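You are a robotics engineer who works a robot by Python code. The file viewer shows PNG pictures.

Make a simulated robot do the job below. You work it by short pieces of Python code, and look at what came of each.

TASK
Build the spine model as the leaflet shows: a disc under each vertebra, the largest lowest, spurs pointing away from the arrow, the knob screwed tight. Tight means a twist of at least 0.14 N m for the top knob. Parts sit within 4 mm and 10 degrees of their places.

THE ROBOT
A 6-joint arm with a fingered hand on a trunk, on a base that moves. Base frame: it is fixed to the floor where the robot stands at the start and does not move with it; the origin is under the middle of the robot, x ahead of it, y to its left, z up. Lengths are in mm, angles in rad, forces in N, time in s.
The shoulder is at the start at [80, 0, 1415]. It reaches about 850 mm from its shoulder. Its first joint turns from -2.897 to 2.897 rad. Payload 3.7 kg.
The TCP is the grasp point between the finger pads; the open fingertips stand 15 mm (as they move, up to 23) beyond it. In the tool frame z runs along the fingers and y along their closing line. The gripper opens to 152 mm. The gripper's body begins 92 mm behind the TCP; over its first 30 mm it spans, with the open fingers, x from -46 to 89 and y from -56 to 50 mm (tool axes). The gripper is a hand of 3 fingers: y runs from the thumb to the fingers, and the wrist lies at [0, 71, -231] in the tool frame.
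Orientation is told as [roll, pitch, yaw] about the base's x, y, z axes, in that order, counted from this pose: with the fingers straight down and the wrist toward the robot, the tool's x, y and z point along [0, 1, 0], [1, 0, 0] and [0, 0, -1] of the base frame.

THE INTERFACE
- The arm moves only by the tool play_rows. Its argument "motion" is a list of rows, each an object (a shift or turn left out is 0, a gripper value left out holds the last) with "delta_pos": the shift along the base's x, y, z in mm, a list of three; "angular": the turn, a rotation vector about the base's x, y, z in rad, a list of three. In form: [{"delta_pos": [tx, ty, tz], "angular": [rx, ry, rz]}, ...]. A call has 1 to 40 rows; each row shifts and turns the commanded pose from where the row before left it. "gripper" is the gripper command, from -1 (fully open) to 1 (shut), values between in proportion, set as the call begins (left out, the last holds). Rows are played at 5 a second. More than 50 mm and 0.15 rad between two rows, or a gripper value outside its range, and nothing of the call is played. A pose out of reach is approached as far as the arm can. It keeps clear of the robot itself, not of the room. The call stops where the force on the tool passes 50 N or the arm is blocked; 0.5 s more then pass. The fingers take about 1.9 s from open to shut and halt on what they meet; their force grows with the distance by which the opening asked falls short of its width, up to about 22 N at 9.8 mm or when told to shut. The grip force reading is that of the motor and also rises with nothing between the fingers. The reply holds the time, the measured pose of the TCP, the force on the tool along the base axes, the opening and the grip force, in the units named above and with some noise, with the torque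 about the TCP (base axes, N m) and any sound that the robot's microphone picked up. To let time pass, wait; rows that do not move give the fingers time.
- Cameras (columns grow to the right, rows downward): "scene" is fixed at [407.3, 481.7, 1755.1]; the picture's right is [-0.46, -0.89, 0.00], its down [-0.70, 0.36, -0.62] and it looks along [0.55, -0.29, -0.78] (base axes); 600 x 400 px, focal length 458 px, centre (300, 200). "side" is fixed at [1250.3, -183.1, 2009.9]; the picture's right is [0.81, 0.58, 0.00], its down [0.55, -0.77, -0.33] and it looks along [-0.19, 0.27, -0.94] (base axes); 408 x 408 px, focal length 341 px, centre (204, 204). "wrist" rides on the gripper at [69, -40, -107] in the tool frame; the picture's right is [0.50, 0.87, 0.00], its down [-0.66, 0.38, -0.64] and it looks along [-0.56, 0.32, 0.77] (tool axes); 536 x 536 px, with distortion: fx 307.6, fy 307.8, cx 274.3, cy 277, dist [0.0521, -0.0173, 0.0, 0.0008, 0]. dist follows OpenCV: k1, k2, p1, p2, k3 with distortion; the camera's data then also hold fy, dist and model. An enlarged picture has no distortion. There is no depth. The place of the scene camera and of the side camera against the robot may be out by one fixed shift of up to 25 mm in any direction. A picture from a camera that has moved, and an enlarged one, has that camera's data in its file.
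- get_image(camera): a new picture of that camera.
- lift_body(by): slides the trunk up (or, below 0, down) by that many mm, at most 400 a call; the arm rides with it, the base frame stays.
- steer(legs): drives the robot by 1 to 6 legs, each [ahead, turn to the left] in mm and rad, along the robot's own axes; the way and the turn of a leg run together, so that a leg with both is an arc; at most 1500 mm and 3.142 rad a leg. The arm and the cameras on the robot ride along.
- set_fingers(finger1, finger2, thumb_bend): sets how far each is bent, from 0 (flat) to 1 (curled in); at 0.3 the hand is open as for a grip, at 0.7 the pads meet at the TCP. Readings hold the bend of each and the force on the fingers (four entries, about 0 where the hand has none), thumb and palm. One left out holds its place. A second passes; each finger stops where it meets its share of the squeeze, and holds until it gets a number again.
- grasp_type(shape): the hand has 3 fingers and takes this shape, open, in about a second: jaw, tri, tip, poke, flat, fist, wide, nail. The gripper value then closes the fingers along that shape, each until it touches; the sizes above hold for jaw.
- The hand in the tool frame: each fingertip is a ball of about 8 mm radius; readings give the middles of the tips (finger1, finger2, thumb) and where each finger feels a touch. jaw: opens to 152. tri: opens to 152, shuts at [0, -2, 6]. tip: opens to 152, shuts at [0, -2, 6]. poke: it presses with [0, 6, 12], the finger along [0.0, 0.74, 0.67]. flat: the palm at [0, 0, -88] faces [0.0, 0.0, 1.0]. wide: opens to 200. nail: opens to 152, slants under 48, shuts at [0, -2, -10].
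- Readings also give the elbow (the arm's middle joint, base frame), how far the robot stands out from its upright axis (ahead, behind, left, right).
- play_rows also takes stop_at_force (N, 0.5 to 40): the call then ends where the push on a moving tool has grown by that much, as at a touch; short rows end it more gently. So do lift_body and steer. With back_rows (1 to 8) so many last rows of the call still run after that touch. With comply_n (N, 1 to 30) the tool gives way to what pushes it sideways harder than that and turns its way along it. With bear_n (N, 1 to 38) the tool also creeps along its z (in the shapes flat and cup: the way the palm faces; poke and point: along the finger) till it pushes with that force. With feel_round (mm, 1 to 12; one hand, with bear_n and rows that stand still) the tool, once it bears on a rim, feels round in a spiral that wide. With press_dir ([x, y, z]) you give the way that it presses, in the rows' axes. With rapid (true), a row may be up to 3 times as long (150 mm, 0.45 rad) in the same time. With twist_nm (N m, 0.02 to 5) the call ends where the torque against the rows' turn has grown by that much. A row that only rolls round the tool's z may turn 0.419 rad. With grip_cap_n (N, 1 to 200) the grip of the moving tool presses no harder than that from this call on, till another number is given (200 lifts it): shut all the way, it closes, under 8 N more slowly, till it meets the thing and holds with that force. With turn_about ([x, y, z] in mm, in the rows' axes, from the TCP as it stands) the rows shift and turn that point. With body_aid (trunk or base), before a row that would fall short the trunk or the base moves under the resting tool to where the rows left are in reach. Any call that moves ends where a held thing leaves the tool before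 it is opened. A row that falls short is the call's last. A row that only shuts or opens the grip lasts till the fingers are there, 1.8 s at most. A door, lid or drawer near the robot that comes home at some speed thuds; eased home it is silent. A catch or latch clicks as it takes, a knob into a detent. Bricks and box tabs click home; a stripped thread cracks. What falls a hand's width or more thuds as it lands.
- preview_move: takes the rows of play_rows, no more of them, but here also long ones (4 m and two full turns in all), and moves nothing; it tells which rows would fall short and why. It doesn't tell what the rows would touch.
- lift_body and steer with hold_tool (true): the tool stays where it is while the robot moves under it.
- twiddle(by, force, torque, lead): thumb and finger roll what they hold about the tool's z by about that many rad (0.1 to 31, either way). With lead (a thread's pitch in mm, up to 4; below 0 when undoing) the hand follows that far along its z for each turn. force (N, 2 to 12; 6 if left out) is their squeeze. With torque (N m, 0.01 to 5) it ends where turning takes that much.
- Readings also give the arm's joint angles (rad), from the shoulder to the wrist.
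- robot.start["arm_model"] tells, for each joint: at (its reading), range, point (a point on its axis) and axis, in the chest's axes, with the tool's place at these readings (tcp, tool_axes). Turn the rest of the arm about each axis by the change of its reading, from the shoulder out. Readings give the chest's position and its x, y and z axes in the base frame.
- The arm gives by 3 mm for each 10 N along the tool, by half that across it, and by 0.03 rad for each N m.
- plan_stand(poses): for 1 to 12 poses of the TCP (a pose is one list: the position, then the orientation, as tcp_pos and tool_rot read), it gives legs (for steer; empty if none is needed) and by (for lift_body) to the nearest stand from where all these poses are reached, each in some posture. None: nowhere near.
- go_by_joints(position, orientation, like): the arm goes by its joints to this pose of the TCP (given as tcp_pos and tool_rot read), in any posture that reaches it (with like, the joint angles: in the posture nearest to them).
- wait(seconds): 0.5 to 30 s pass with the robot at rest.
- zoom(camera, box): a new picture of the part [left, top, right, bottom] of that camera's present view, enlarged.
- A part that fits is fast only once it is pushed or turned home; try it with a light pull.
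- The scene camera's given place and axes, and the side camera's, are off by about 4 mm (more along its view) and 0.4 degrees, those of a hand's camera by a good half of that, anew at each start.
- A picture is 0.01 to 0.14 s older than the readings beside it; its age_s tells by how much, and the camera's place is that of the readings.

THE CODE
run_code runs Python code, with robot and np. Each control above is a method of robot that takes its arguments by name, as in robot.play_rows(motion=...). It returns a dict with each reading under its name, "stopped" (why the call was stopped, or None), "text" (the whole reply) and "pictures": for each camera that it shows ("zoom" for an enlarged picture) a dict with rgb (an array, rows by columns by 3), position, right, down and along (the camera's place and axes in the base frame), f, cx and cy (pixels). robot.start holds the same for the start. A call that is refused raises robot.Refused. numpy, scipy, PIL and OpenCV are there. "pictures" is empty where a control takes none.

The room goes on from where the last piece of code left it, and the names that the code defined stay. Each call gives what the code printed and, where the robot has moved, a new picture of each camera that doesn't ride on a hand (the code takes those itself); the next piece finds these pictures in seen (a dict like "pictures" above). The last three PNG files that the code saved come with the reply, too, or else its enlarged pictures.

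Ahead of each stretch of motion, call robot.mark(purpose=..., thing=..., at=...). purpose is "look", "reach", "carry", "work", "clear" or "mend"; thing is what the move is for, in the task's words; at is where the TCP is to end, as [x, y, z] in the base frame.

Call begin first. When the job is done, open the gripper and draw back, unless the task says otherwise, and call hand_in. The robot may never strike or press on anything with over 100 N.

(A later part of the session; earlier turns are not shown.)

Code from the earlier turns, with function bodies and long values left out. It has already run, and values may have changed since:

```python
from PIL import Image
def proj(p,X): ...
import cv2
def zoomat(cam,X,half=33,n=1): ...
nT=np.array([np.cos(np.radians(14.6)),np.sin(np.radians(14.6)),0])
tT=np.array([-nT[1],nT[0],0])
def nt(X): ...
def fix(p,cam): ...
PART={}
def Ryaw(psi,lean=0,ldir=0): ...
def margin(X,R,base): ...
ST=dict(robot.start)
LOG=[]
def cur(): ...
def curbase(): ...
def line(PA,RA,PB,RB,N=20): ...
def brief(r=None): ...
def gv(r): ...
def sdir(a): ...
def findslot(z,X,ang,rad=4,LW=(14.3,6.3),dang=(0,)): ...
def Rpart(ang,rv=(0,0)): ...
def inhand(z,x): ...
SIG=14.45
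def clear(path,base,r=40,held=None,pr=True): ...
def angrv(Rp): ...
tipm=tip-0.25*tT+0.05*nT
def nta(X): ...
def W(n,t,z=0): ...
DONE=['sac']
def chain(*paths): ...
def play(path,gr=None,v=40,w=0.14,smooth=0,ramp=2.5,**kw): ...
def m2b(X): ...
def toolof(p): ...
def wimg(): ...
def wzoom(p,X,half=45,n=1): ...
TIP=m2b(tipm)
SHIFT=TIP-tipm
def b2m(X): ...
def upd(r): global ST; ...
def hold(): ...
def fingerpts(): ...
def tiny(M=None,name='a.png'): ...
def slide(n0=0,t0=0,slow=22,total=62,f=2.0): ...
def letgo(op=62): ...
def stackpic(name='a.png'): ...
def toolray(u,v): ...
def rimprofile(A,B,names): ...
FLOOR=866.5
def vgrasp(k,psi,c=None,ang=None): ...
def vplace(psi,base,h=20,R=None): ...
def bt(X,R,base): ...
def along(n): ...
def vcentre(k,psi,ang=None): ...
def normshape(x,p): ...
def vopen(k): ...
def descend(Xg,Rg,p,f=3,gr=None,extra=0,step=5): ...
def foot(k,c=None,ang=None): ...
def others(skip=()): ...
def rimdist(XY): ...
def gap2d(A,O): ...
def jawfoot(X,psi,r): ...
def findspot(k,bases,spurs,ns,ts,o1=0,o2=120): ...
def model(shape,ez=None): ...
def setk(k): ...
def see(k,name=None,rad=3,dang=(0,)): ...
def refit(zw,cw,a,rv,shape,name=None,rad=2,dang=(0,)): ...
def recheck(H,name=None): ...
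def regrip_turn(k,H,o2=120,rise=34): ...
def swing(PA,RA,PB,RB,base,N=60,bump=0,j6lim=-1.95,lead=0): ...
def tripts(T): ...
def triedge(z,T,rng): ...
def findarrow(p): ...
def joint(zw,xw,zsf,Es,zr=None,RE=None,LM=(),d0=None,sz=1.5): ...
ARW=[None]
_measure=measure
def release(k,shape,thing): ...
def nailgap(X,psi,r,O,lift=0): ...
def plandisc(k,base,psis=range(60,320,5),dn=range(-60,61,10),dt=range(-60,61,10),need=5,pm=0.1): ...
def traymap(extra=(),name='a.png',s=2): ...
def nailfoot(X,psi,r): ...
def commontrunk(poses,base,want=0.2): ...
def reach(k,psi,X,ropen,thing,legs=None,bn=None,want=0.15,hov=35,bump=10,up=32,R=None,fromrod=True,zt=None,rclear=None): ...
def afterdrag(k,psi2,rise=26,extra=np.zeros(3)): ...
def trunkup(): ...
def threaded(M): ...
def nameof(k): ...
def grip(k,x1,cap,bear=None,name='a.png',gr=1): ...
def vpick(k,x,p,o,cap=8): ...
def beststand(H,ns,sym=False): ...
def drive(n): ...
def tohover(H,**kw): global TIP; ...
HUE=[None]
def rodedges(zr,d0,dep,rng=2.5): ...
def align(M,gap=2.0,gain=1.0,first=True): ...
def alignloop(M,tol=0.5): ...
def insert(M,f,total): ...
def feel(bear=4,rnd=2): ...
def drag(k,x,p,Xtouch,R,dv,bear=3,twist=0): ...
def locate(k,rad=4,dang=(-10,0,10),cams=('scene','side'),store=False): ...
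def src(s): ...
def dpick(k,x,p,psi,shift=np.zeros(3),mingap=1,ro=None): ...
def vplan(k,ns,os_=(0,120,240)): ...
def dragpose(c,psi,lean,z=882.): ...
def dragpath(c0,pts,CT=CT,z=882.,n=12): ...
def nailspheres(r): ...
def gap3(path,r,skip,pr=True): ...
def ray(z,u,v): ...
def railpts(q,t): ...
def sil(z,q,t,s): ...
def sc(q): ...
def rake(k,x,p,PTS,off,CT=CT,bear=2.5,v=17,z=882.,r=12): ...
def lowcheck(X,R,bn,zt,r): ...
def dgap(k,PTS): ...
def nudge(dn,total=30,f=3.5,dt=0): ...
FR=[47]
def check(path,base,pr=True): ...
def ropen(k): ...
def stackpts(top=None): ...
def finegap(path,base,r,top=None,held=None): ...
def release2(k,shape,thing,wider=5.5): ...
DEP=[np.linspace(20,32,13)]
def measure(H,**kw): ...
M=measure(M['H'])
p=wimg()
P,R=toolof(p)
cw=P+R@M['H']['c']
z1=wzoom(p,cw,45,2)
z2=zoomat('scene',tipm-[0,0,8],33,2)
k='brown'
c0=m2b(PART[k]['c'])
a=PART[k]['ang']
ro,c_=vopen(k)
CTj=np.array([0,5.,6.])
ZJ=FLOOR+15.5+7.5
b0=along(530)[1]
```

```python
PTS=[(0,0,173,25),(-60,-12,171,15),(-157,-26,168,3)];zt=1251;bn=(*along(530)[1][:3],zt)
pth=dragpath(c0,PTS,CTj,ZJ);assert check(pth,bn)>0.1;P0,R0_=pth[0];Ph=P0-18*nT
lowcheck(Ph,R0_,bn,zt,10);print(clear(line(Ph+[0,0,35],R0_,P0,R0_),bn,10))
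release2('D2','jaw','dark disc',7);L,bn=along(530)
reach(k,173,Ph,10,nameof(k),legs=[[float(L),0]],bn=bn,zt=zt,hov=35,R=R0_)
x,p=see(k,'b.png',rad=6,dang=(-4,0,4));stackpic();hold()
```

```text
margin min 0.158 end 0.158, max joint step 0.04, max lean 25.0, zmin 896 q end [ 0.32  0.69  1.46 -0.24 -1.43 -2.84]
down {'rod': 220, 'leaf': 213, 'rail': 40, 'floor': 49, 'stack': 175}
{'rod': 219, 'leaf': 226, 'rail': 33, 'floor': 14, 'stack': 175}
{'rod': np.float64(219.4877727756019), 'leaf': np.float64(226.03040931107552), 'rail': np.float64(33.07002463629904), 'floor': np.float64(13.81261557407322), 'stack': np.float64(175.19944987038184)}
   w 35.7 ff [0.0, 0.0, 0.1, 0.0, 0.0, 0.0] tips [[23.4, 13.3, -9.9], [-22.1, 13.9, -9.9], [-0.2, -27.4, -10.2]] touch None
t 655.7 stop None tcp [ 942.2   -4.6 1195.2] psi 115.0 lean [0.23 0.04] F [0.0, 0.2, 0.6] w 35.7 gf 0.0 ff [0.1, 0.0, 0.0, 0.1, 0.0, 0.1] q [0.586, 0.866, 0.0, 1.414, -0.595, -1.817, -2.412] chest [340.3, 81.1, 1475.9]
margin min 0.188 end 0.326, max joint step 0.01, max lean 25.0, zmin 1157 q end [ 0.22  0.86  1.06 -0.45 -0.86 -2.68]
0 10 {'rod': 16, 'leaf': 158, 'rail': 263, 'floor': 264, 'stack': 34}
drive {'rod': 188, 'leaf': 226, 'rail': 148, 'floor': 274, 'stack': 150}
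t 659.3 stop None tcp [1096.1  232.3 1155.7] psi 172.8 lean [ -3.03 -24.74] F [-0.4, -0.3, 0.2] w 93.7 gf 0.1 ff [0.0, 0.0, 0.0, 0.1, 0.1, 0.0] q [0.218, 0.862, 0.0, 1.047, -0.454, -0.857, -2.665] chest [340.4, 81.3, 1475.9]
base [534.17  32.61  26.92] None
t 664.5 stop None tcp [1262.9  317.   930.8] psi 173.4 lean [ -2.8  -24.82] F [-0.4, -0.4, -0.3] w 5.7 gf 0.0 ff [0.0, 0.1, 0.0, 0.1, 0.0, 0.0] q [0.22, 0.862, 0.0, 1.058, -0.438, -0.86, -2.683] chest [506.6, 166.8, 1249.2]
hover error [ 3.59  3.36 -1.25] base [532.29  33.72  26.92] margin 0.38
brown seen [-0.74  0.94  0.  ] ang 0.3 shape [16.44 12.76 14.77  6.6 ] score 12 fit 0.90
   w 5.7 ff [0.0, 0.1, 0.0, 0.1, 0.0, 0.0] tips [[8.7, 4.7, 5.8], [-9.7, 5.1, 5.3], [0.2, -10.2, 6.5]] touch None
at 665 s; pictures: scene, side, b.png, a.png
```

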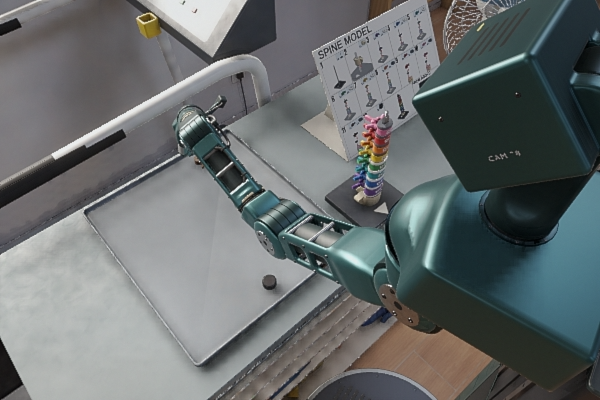

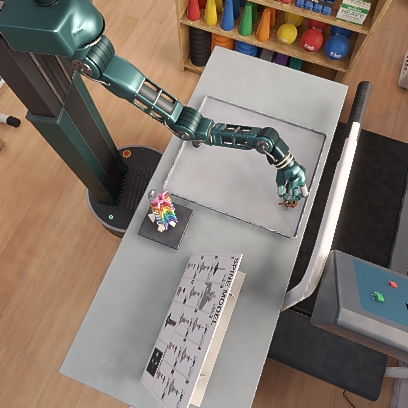

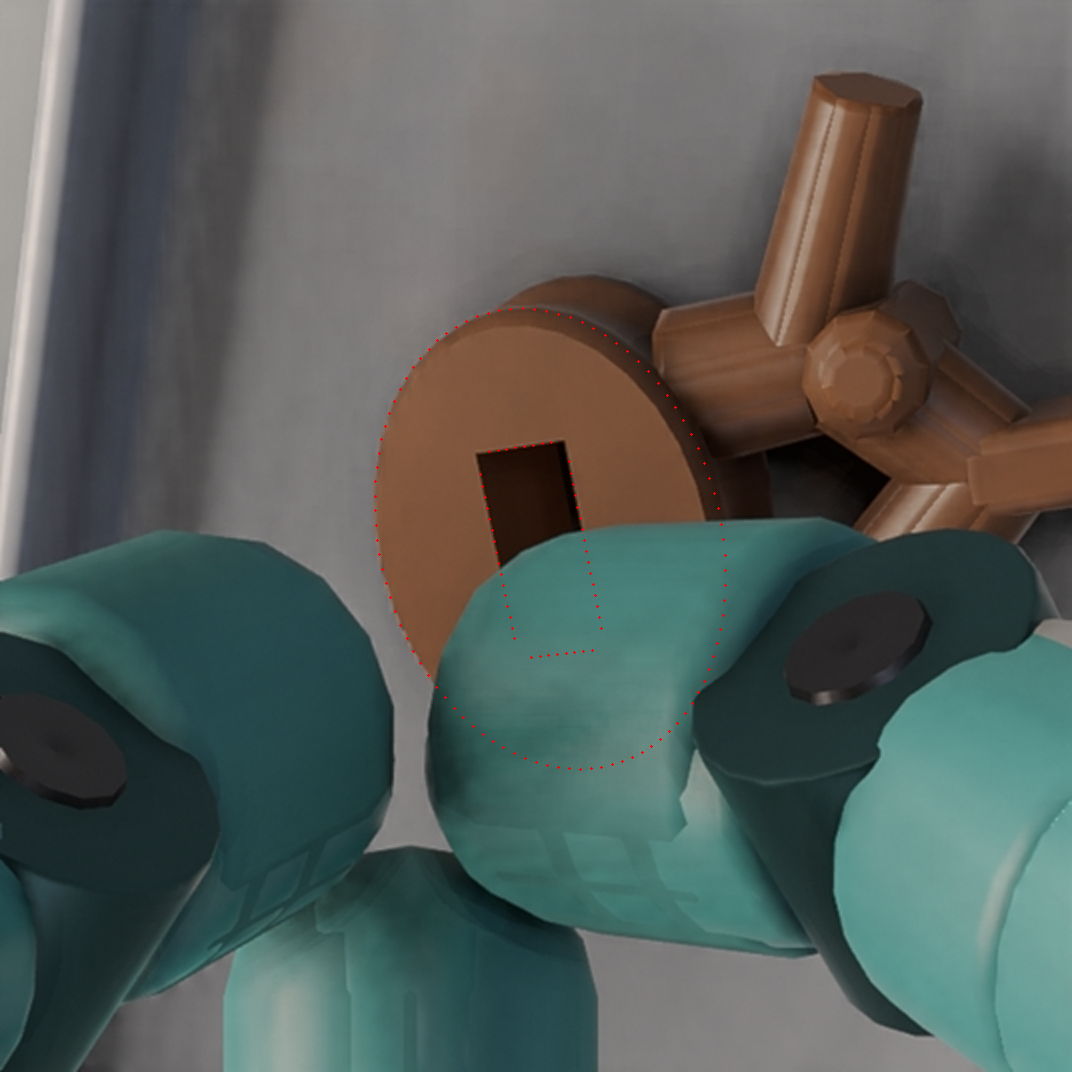

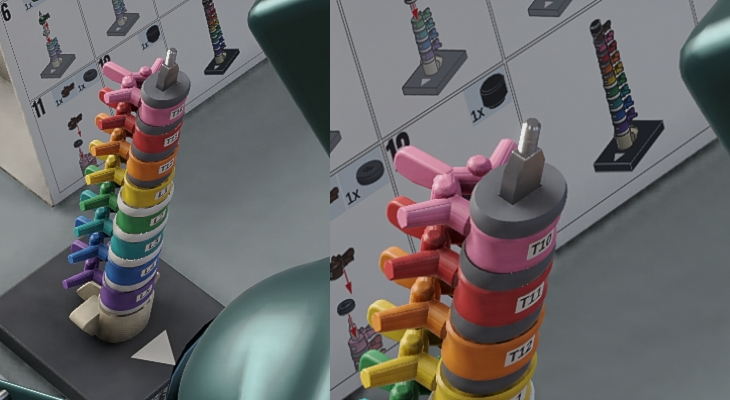

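```python
rake(k,x,p,PTS,1.2*nT,CT=CTj,v=17,z=ZJ,r=10,bear=2.2)
PART[k]['c']=PART[k]['c']-4*nT
p=wimg();Image.fromarray(wzoom(p,m2b(PART[k]['c']),110)['rgb'].astype(np.uint8)).save('a.png')
```

```text
margin min 0.154 end 0.154, max joint step 0.04, max lean 25.0, zmin 896 q end [ 0.33  0.68  1.47 -0.24 -1.44 -2.85]
{'parts': 239.2, 'rim': 38.3, 'floor': 29.5}
t 667.1 stop stopped in row 10: the force on the tool changed by as much as was asked; the commanded pose now lies on the row's line, as far along as the tool got tcp [1276.8  319.6  897.8] psi 172.9 lean [ -3.04 -24.74] F [0.3, -0.3, 0.4] w 4.6 gf 0.1 ff [0.1, 0.5, 0.0, 0.0, 0.0, 0.0] q [0.222, 0.909, 0.0, 0.824, -0.534, -0.702, -2.552] chest [508.2, 166.6, 1251.5]
   w 4.6 ff [0.1, 0.5, 0.0, 0.0, 0.0, 0.0] tips [[8.7, 4.7, 5.8], [-7.8, 4.6, 5.6], [0.2, -10.2, 6.5]] touch [None, [-4.2, 8.4, 15.4], None]
touch at [-0.35  0.18  0.75]
t 669.9 stop None tcp [1134.3  254.6  896.4] psi 167.9 lean [-0.75 -2.95] F [0.5, -0.5, 2.6] w 4.5 gf 0.0 ff [1.0, 1.2, 0.0, 0.0, 0.1, 0.0] q [0.323, 0.681, 0.0, 1.475, -0.244, -1.442, -2.845] chest [508.0, 166.7, 1251.5]
   w 4.5 ff [1.0, 1.2, 0.0, 0.0, 0.1, 0.0] tips [[8.0, 4.4, 6.0], [-9.2, 4.2, 6.0], [0.2, -10.2, 6.5]] touch [[6.2, 7.0, 16.1], [-4.9, 8.0, 16.1], None]
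tips went [-156.61  -25.64   -0.11] 12 rows
at 670 s; pictures: scene, side, a.png
```

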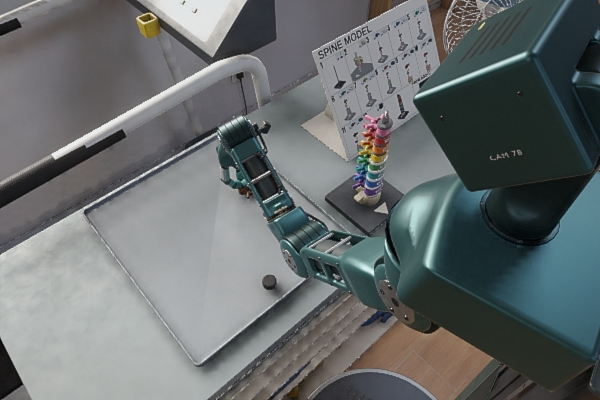

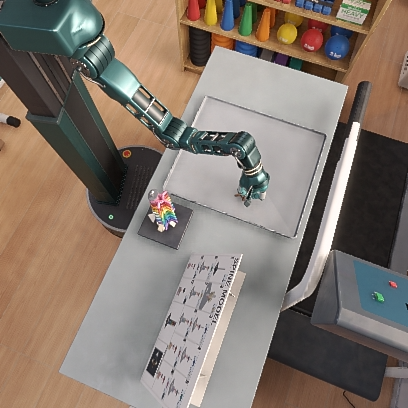

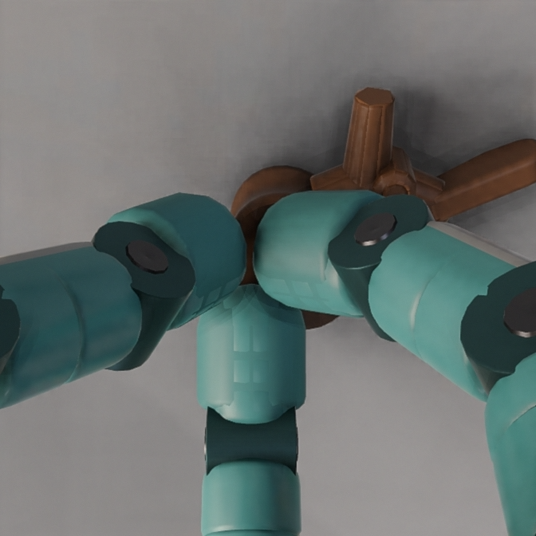

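```python
o=240;a=PART[k]['ang']+2;PART[k]['ang']=a;X=vgrasp(k,0)+c_*sdir(a);b=curbase();P,R=cur()
P1=P+[0,0,13];path=chain(line(P+[0,0,5],R,P1,R,4),swing(P1,R,X+[0,0,35],Ryaw(a+o),b,N=50));assert check(path,b)>0.04
robot.mark(purpose='reach',thing=nameof(k),at=np.round(X).tolist())
upd(robot.play_rows(motion=[dict(delta_pos=[0,0,5.])]))
play(path,gr=gv(ro),ramp=1.5,smooth=1)
x,p=see(k,'b.png',rad=9,dang=(-10,-5,0,5,10));print(nt(b2m(x[:3])),x[3]);hold();tiny()
```

```text
margin min 0.105 end 0.105, max joint step 0.02, max lean 3.0, zmin 901 q end [ 0.24  1.    0.91 -0.74 -1.9  -1.7 ]
t 673.2 stop None tcp [1136.9  261.1  916.7] psi 96.3 lean [ 0.03 -0.23] F [0.4, 0.0, 0.2] w 46.4 gf 0.2 ff [0.0, 0.0, 0.0, 0.0, 0.0, 0.0] q [0.241, 0.995, 0.0, 0.918, -0.742, -1.904, -1.707] chest [508.2, 166.7, 1251.5]
brown seen [-3.78 -1.13  0.  ] ang 5.2 shape [16.22 12.82 14.58  6.56] score 26 fit 0.92
[1157.66  -23.56  875.45] -138.45692953063192
   w 46.4 ff [0.0, 0.0, 0.0, 0.0, 0.0, 0.0] tips [[26.7, 16.3, 5.8], [-27.3, 15.6, 5.9], [-0.1, -30.7, 5.8]] touch None
at 673 s; pictures: scene, side, b.png, a.png
```

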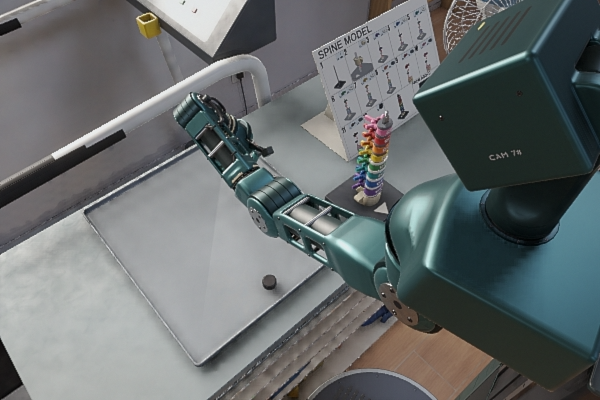

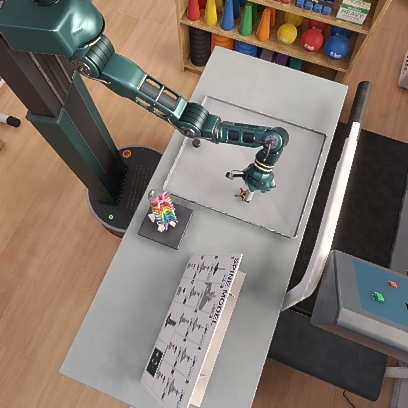

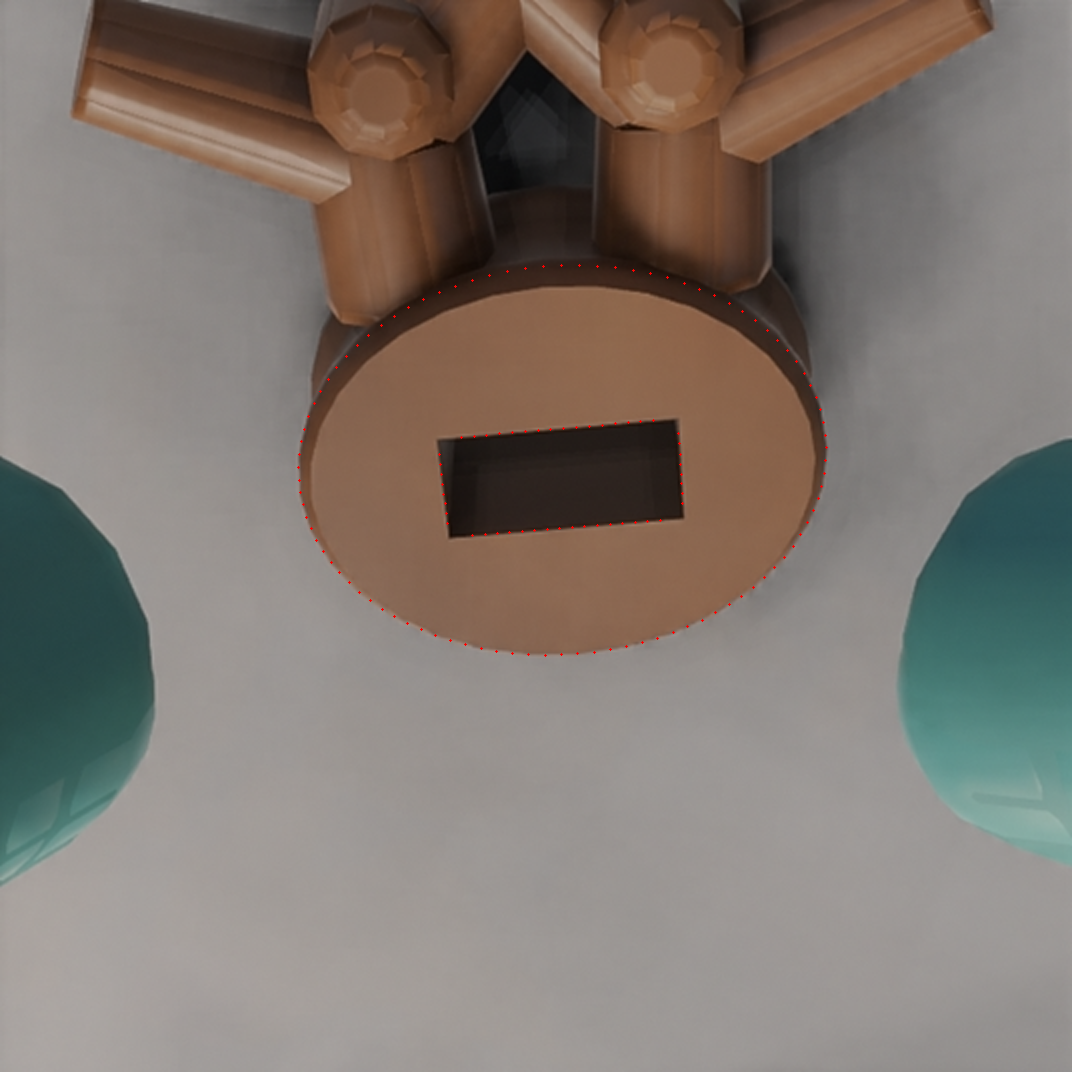

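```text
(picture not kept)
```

```python
def vgrasp(k,psi,c=None,ang=None):
    c=m2b(PART[k]['c']) if c is None else c
    return np.r_[c[:2],FLOOR+17.7]
H=vpick(k,x,p,o)
if min(ST['finger forces'][i] for i in(0,1,4))<2:
    upd(robot.play_rows(motion=[dict(delta_pos=[0,0,0])]*2));hold();H,f=recheck(H)
trunkup();H,f=recheck(H,'a.png');hold();assert f>0.7
beststand(H,(290,300,310,320,330))
```

```text
margin 0.195
t 675.1 stop None tcp [1132.9  260.5  883.9] psi 101.6 lean [ 0.08 -0.1 ] F [0.7, -0.4, 0.1] w 46.4 gf 0.1 ff [0.1, 0.0, 0.1, 0.0, 0.0, 0.1] q [0.239, 0.918, 0.0, 0.948, -0.723, -1.812, -1.742] chest [508.3, 166.7, 1251.5]
brown seen [ 1.32 -0.7   0.  ] ang 0.1 shape [16.27 13.13 14.64  6.61] score 29 fit 0.97
hand from part [-6.2  0.4 18. ]
t 676.6 stop None tcp [1132.8  260.5  883.9] psi 101.6 lean [ 0.08 -0.1 ] F [0.6, 0.8, 0.8] w 26.5 gf 5.2 ff [0.6, 0.7, 0.0, 0.1, 0.8, 0.0] q [0.239, 0.918, 0.0, 0.948, -0.723, -1.813, -1.742] chest [508.2, 166.7, 1251.5]
   w 26.5 ff [0.6, 0.7, 0.0, 0.1, 0.8, 0.0] tips [[22.0, 11.8, 5.7], [-9.6, 5.9, 6.8], [0.0, -26.6, 5.5]] touch [[17.3, 6.9, 6.0], [-4.1, 2.1, 6.5], [1.7, -20.4, 6.8]]
moved [ 0.49 -1.66 -0.33] turned -1.8 tilt [-0.24 -0.13] fit 0.88 0.012 in hand [ 5.7  -4.64  5.14]
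   w 26.7 ff [5.6, 3.5, 0.0, 0.0, 5.7, 0.1] tips [[19.7, 11.9, 5.9], [-9.1, 5.7, 5.5], [0.4, -25.5, 5.3]] touch [[15.7, 6.7, 6.0], [-3.7, 1.9, 6.0], [1.2, -20.2, 6.4]]
slip [ 0.18 -0.28 -1.01] [-1.31  0.    0.07] fit 0.91 0.014
slip [ 0.    0.08 -0.18] [ 0.22 -0.63 -0.07] fit 0.93 0.016
   w 27.2 ff [6.1, 2.6, 0.1, 0.0, 6.1, 0.1] tips [[19.7, 11.9, 5.9], [-9.1, 5.7, 5.5], [-0.4, -25.1, 6.1]] touch [[16.1, 7.4, 6.1], [-4.4, 1.1, 6.0], [0.4, -20.1, 6.1]]
[(0.13, 290), (0.1, 300), (0.06, 310), (0.03, 320), (-0.0, 330)]
at 681 s; pictures: scene, side, a.png
```

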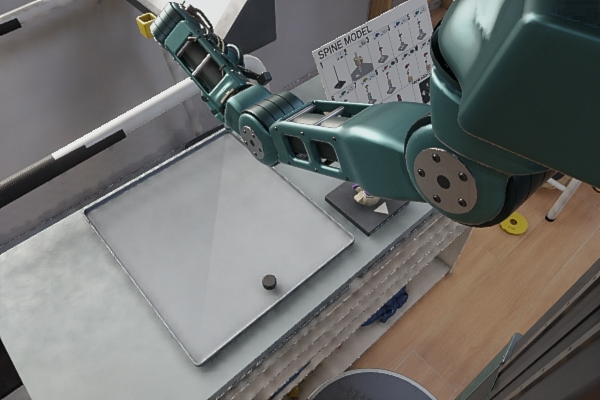

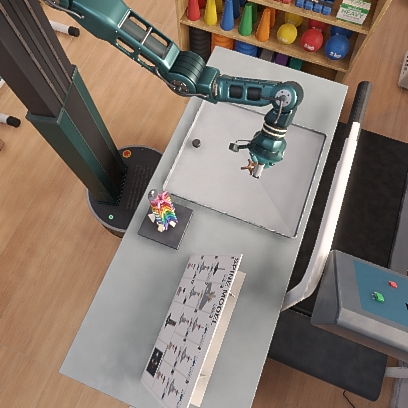

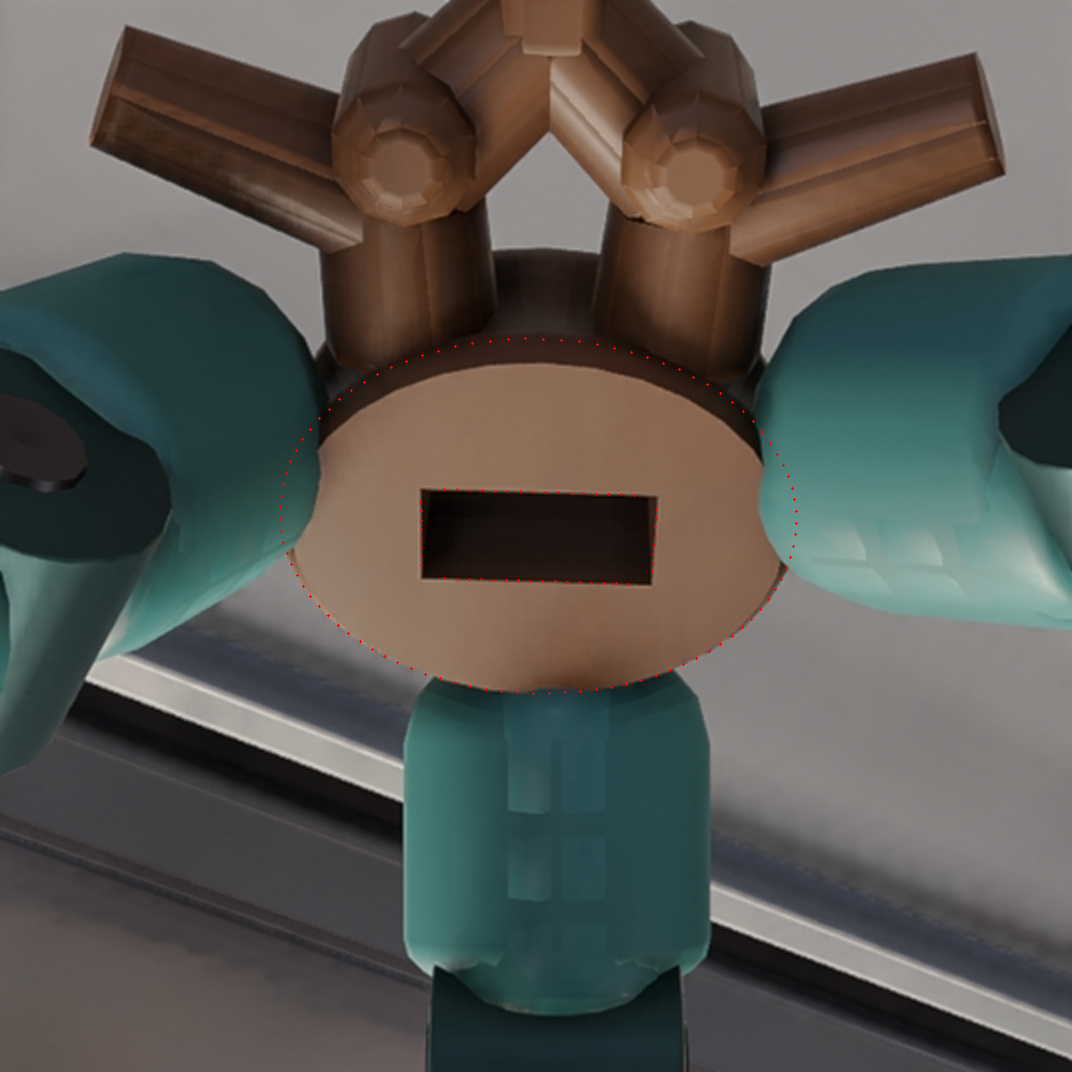

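```python
drive(298);H,f=recheck(H);hold();assert f>0.7
FR[0]=42;tohover(H,top=15);hold();M=measure(H,dep=np.linspace(20,26,3)*0+21) if False else None
H,f=recheck(H);M=_measure(H,dep=None) if False else None
ARW[0]=None;HUE[0]=None;M=_measure(H);tiny(M)
```

```text
base [298.97 -18.97  27.2 ] None
slip [ 0.07  0.15 -0.03] [-0.03 -0.39 -0.22] fit 0.96 0.014
   w 27.6 ff [6.0, 2.4, 0.0, 0.0, 6.6, 0.0] tips [[19.7, 11.9, 5.9], [-9.1, 5.7, 5.5], [-0.4, -25.1, 6.1]] touch [[15.4, 6.4, 6.4], [-3.9, 0.6, 6.2], [1.0, -19.3, 6.2]]
place psi 256 margin 0.11
margin min 0.057 end 0.089, max joint step 0.07, max lean 41.4, zmin 1109 q end [ 0.77  1.11  0.9   0.77 -1.92  1.82]
0.5 10 {'rod': 3, 'leaf': 201, 'rail': 361, 'floor': 205, 'stack': 25} 41
t 690.2 stop None tcp [ 934.9   -4.1 1189.3] psi -104.0 lean [ 0.31 -0.67] F [0.1, -0.6, 0.0] w 27.7 gf 6.1 ff [5.7, 2.4, 0.0, 0.0, 6.1, 0.0] q [0.773, 1.091, 0.0, 0.878, 0.756, -1.897, 1.792] chest [295.1, 56.5, 1476.2]
err [1.14 0.74 0.66]
   w 27.7 ff [5.7, 2.4, 0.0, 0.0, 6.1, 0.0] tips [[20.0, 11.8, 4.8], [-9.1, 5.7, 5.5], [-0.4, -25.1, 6.1]] touch [[15.8, 7.2, 5.0], [-4.1, 1.4, 5.8], [1.3, -19.3, 6.2]]
slip [-0.23  0.3   0.27] [ 0.37 -0.13  0.61] fit 0.88 0.027
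fit 0.88 0.026 slip [-0.06  0.03  0.09] rodpts 0 marks []
wrist bottom [-0.98  1.14  8.68] yaw err -0.5 tilt [0.28 0.4 ] | cam [-0.  0.  0.] rms 1.48 sd [1.27 1.29 1.53]
both (59) bottom [2.04 2.97 8.84] yaw err -0.5 tilt [0.28 0.31] | cam [2.83 1.75 0.25] rms 1.08 sd [1.16 1.02 1.23]
at 690 s; pictures: scene, side, a.png
```

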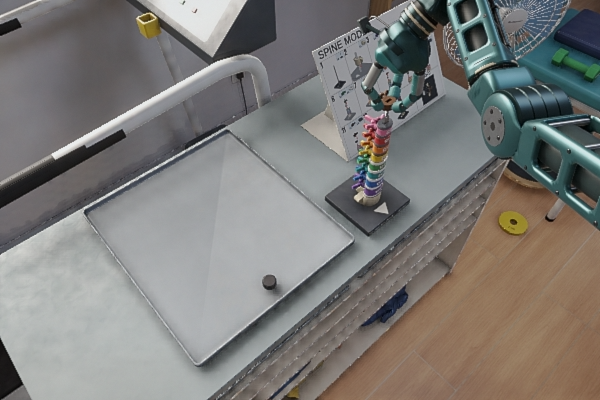

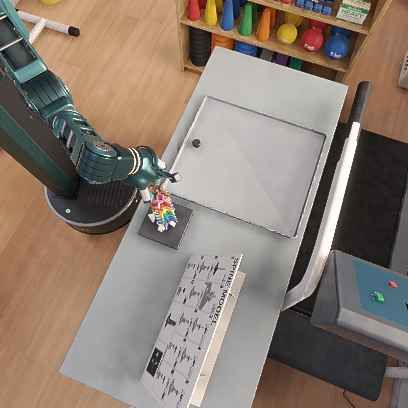

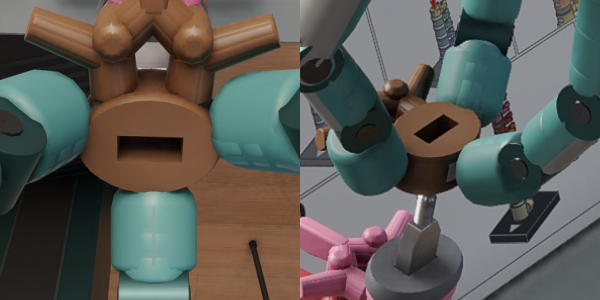

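```python
M=_measure(M['H'],pics=True,n=3)
p=wimg();zw=wzoom(p,TIP+W(22,0,-25),120,2);im=zw['rgb'].astype(np.uint8).copy()
for d,col in((M['v'][6:9],(255,0,0)),):
    for nn in range(10,52,3):
        for zz in(-37,):
            u,v=proj(zw,TIP+W(nn,0,zz)-d);cv2.circle(im,(int(u),int(v)),1,col,-1)
    for th in np.linspace(0,2*np.pi,60):
        u,v=proj(zw,TIP+W(13*np.cos(th),17.2*np.sin(th),-29)-d);cv2.circle(im,(int(u),int(v)),1,(0,255,0),-1)
zd=fix(zoomat('side',M['v'][:3],34,3),'side');im2=zd['rgb'].astype(np.uint8).copy();im2=cv2.resize(im2[104:304,104:304],(536,536),interpolation=cv2.INTER_CUBIC)
Pm,Nm=model(M['H']['shape']);Pw=Pm@Rpart(M['v'][3],np.radians(M['v'][4:6])).T+M['v'][:3]
for u,v in (proj(zd,Pw)-104+.5)*536/200-.5:cv2.circle(im2,(int(round(u)),int(round(v))),1,(255,0,0),-1)
Image.fromarray(np.hstack([im,im2])).save('c.png')
```

```text
fit 0.90 0.023 slip [ 0.09 -0.04 -0.15] rodpts 0 marks []
wrist bottom [-0.92  1.13  8.76] yaw err -0.4 tilt [0.28 0.39] | cam [ 0.  0. -0.] rms 1.53 sd [1.27 1.29 1.53]
both (59) bottom [2.05 2.86 8.93] yaw err -0.5 tilt [0.32 0.33] | cam [2.81 1.6  0.25] rms 1.11 sd [1.15 1.01 1.22]
at 690 s; pictures: b.png, a.png, c.png
```

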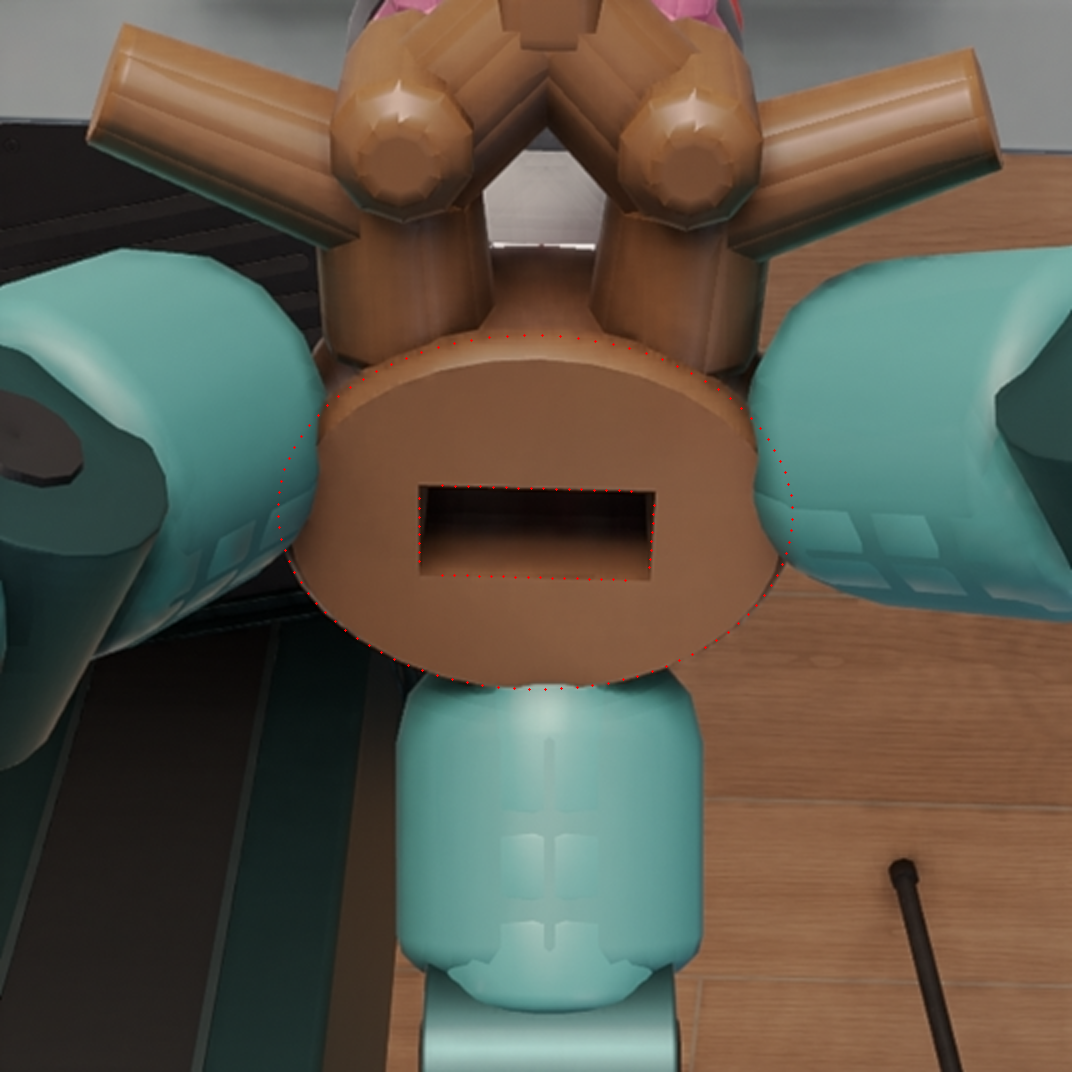

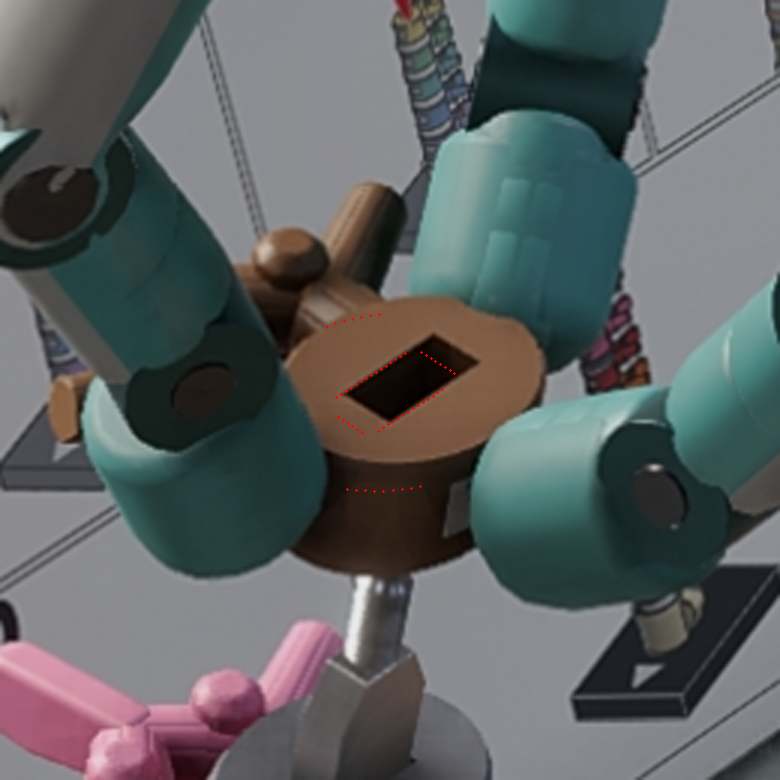

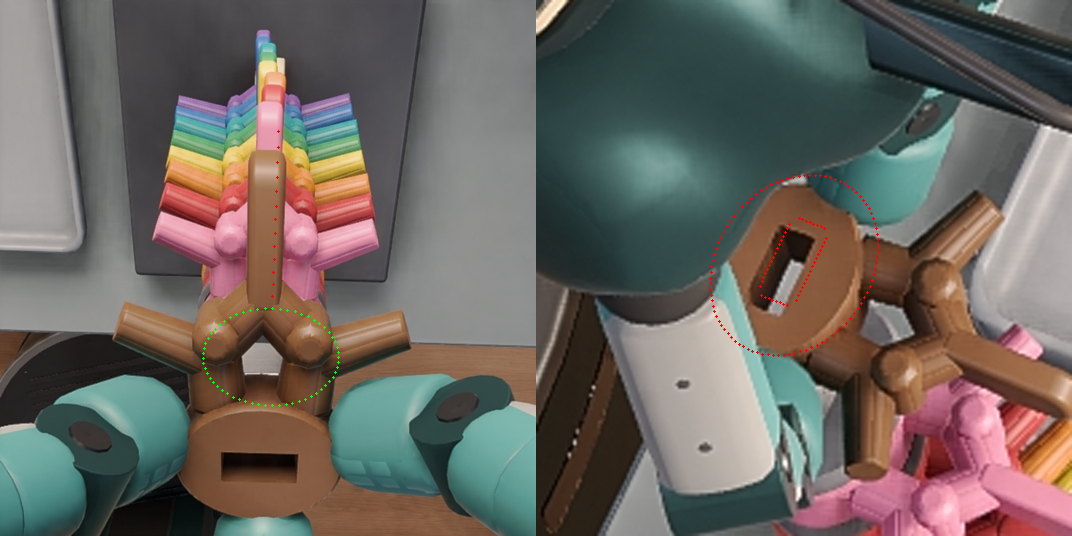

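```python
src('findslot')
def slotray(cam,X0,ang,rad=3.5):
    z=fix(zoomat(cam,X0,33 if cam=='scene' else 34,3),cam);c,a,s=findslot(z,X0,ang,rad=rad,LW=(14.55,6.55));d=c-z['position'];return z,c,d/np.linalg.norm(d),s,a
def triang(H,pic=True):
    p=wimg();P,R=toolof(p);cw=P+R@H['c'];a,rv=angrv(R@H['R']);zw=wzoom(p,cw,78,2);xw,e1,f1=refit(zw,cw,a,rv,H['shape'],None,2,(0,));Hn={**H,**inhand(zw,xw)}
    X0=xw[:3]-SHIFT+W(1,0);A=np.zeros((3,3));B=np.zeros(3);rs=[]
    for cam in('scene','side'):
        z,c,d,s,aa=slotray(cam,X0,xw[3]);rs.append((z,c,d,s,aa));Pm=np.eye(3)-np.outer(d,d);A+=Pm;B+=Pm@c;print(cam,'at arm height',nta(c-tipm),'score %.0f ang %.1f'%(s,aa))
    X=np.linalg.solve(A,B);Rp=Rpart(xw[3],np.radians(xw[4:6]));bot=nta(X-Rp[:,2]*H['h']-tipm)
    print('top',nta(X-tipm),'miss %.2f'%np.linalg.norm(np.cross(X-rs[0][1],rs[0][2])),'bottom',bot,'wrist top',nta(xw[:3]-TIP),'yaw',xw[3]-SIG,'tilt',xw[4:6],'fit %.2f'%f1)
    if pic:
        ims=[]
        for z,c,d,s,aa in rs:
            u0,v0=proj(z,c).astype(int);im=cv2.resize(z['rgb'][v0-70:v0+70,u0-70:u0+70].astype(np.uint8),(420,420),interpolation=cv2.INTER_CUBIC)
            Pm,Nm=model(H['shape']);Pw=Pm[:48]@Rp.T+X
            for u,v in (proj(z,Pw)-[u0-70,v0-70]+.5)*3-.5:cv2.circle(im,(int(round(u)),int(round(v))),1,(255,0,0),-1)
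            ims.append(im)
        Image.fromarray(np.hstack(ims)).save('a.png')
    return dict(v=np.r_[X,xw[3:6],X-(xw[:3]-SHIFT)],bot=bot,ye=(xw[3]-SIG+90)%180-90,H=Hn,zw=zw,zs=rs[0][0])
M=triang(M['H']);print(TIP-tipm,SHIFT)
```

```text
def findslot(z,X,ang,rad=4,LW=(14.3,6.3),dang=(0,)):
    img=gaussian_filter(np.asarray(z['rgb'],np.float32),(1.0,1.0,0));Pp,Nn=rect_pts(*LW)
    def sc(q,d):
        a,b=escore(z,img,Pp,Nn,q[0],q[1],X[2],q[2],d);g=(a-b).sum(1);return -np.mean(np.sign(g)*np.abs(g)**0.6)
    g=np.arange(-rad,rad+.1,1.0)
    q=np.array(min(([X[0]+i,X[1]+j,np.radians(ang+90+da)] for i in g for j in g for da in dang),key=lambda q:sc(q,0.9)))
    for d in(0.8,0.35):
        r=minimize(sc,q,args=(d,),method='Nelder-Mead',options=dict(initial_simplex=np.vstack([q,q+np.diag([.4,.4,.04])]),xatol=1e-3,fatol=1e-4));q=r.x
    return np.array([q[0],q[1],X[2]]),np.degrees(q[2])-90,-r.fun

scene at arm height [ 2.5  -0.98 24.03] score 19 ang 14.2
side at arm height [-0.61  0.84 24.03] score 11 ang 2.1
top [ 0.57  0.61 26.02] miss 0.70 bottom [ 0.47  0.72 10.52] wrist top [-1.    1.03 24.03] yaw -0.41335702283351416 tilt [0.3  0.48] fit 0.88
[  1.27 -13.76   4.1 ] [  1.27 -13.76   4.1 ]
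at 690 s; pictures: a.png
```

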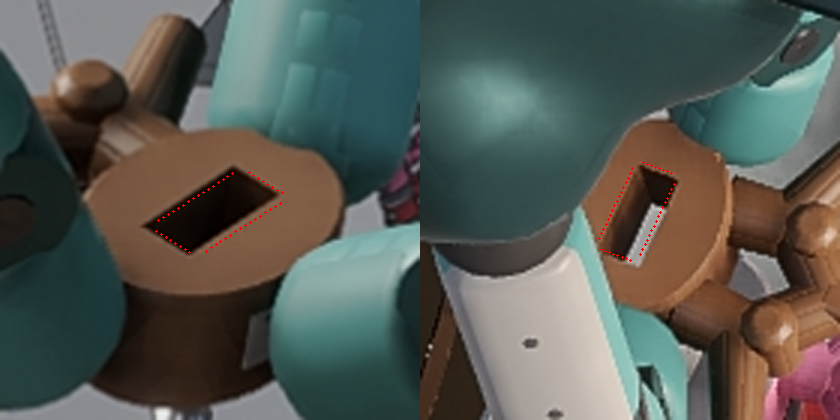

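```python
p=wimg();zq=wzoom(p,TIP+W(4,0,-30),45,3);im=cv2.resize(zq['rgb'].astype(np.uint8),(1072,1072),interpolation=cv2.INTER_CUBIC)
for dt,col in((-0.7,(0,255,0)),):
    for th in np.linspace(0,2*np.pi,90):
        for aa,bb,zz in((17.2,13,-29),(17.9,13.7,-33)):
            u,v=proj(zq,TIP+W(bb*np.cos(th),aa*np.sin(th),zz)-W(2.3,dt,1))*2+.5;cv2.circle(im,(int(u),int(v)),1,col if zz==-29 else(255,255,0),-1)
    for s in(-7,7):
        for zz in np.arange(-19,-29,-1):
            u,v=proj(zq,TIP+W(3,s,zz)-W(2.3,dt,1))*2+.5;cv2.circle(im,(int(u),int(v)),1,(255,0,0),-1)
Image.fromarray(im[150:900]).save('a.png')
```

```text
at 690 s; pictures: a.png
```

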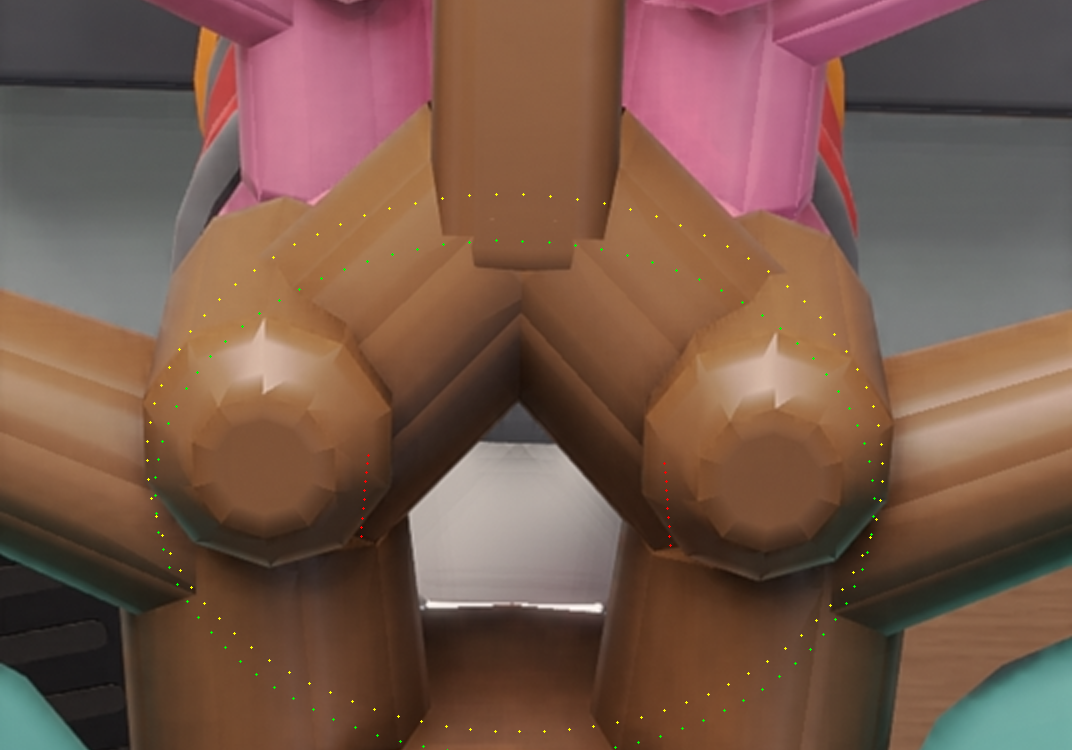

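```python
M['bot']=np.array([1.5,0.25,9.6]);r=align(M,gap=2.0,gain=0.95,first=False);brief()
def overlay(dn,dt,dz,name='b.png'):
    p=wimg();zq=wzoom(p,TIP+W(4,0,-30),45,3);im=cv2.resize(zq['rgb'].astype(np.uint8),(1072,1072),interpolation=cv2.INTER_CUBIC);d=W(dn,dt,dz)
    def dot(X,col):u,v=proj(zq,X-d)*2+.5;cv2.circle(im,(int(round(u)),int(round(v))),1,col,-1)
    for th in np.linspace(0,2*np.pi,90):
        dot(TIP+W(13.7*np.cos(th),17.9*np.sin(th),-57),(255,255,0));dot(TIP+W(14.5*np.cos(th),19.6*np.sin(th),-86.5),(0,255,0))
    for s in np.linspace(-4,4,9):dot(TIP+W(3,s,-12.7),(255,0,0));dot(TIP+W(3,s,-29),(255,0,0))
    Image.fromarray(im[100:900]).save(name)
M=triang(M['H']);overlay(2.45,-0.9,1.1)
```

```text
t 691.3 stop None tcp [ 933.    -5.7 1181.6] psi -104.0 lean [ 0.4  -0.75] F [-0.1, 0.0, -0.6] w 27.7 gf 4.9 ff [5.5, 2.4, 0.0, 0.0, 5.9, 0.0] q [0.775, 1.073, 0.0, 0.887, 0.754, -1.89, 1.784] chest [295.0, 56.5, 1476.2]
scene at arm height [ 1.03 -1.58 15.34] score 19 ang 14.7
side at arm height [-2.67  1.09 15.34] score 12 ang 1.9
top [-1.31  0.65 17.98] miss 0.68 bottom [-1.35  0.96  2.48] wrist top [-2.52  0.92 15.34] yaw -0.944544580832023 tilt [1.06 0.43] fit 0.88
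at 691 s; pictures: scene, side, a.png, b.png
```

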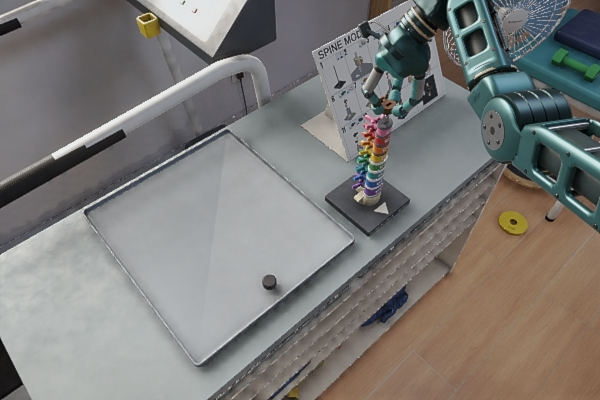

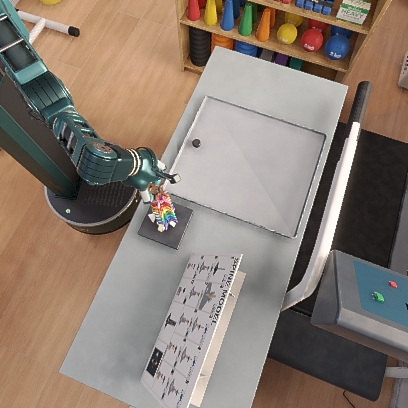

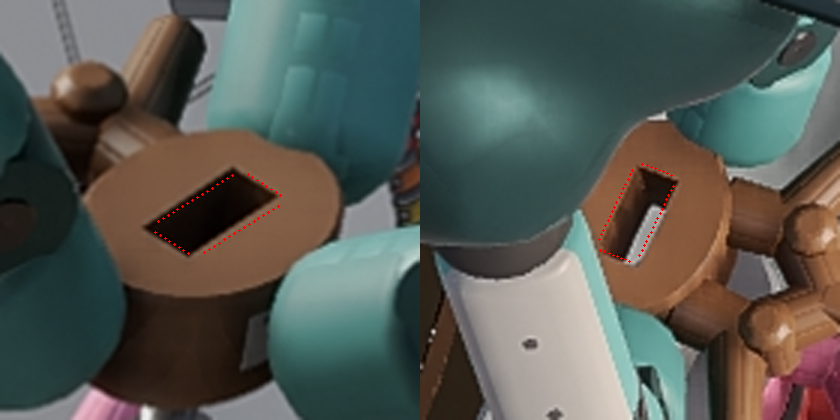

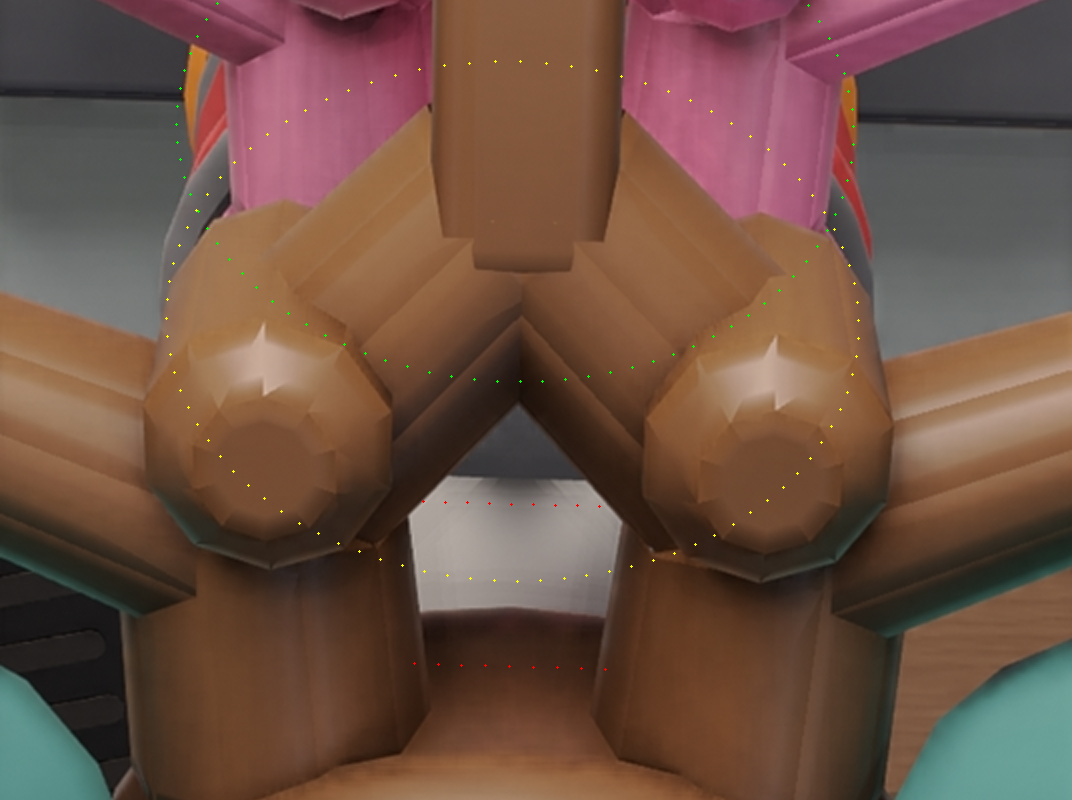

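```python
r=slide(0.25,-0.2,slow=24,total=35,f=4);hold()
z=zoomat('scene',tipm-[0,0,25],33,2);Image.fromarray(z['rgb'].astype(np.uint8)).save('a.png')
```

```text
t 694.8 stop None tcp [ 933.3   -6.8 1149.5] psi -104.0 lean [ 0.38 -0.86] F [0.7, 0.2, 2.6] w 27.0 gf 7.5 ff [3.8, 3.1, 0.0, 0.1, 3.7, 0.1] q [0.777, 1.044, 0.0, 0.826, 0.735, -1.822, 1.716] chest [293.4, 57.4, 1475.6]
went down 32.1
   w 27.0 ff [3.8, 3.1, 0.0, 0.1, 3.7, 0.1] tips [[16.8, 10.2, 3.9], [-7.4, 3.2, 4.1], [-0.1, -23.2, 5.2]] touch [[15.3, 7.8, 5.4], [-4.2, 1.4, 5.6], [0.8, -19.6, 5.1]]
at 695 s; pictures: scene, side, a.png
```

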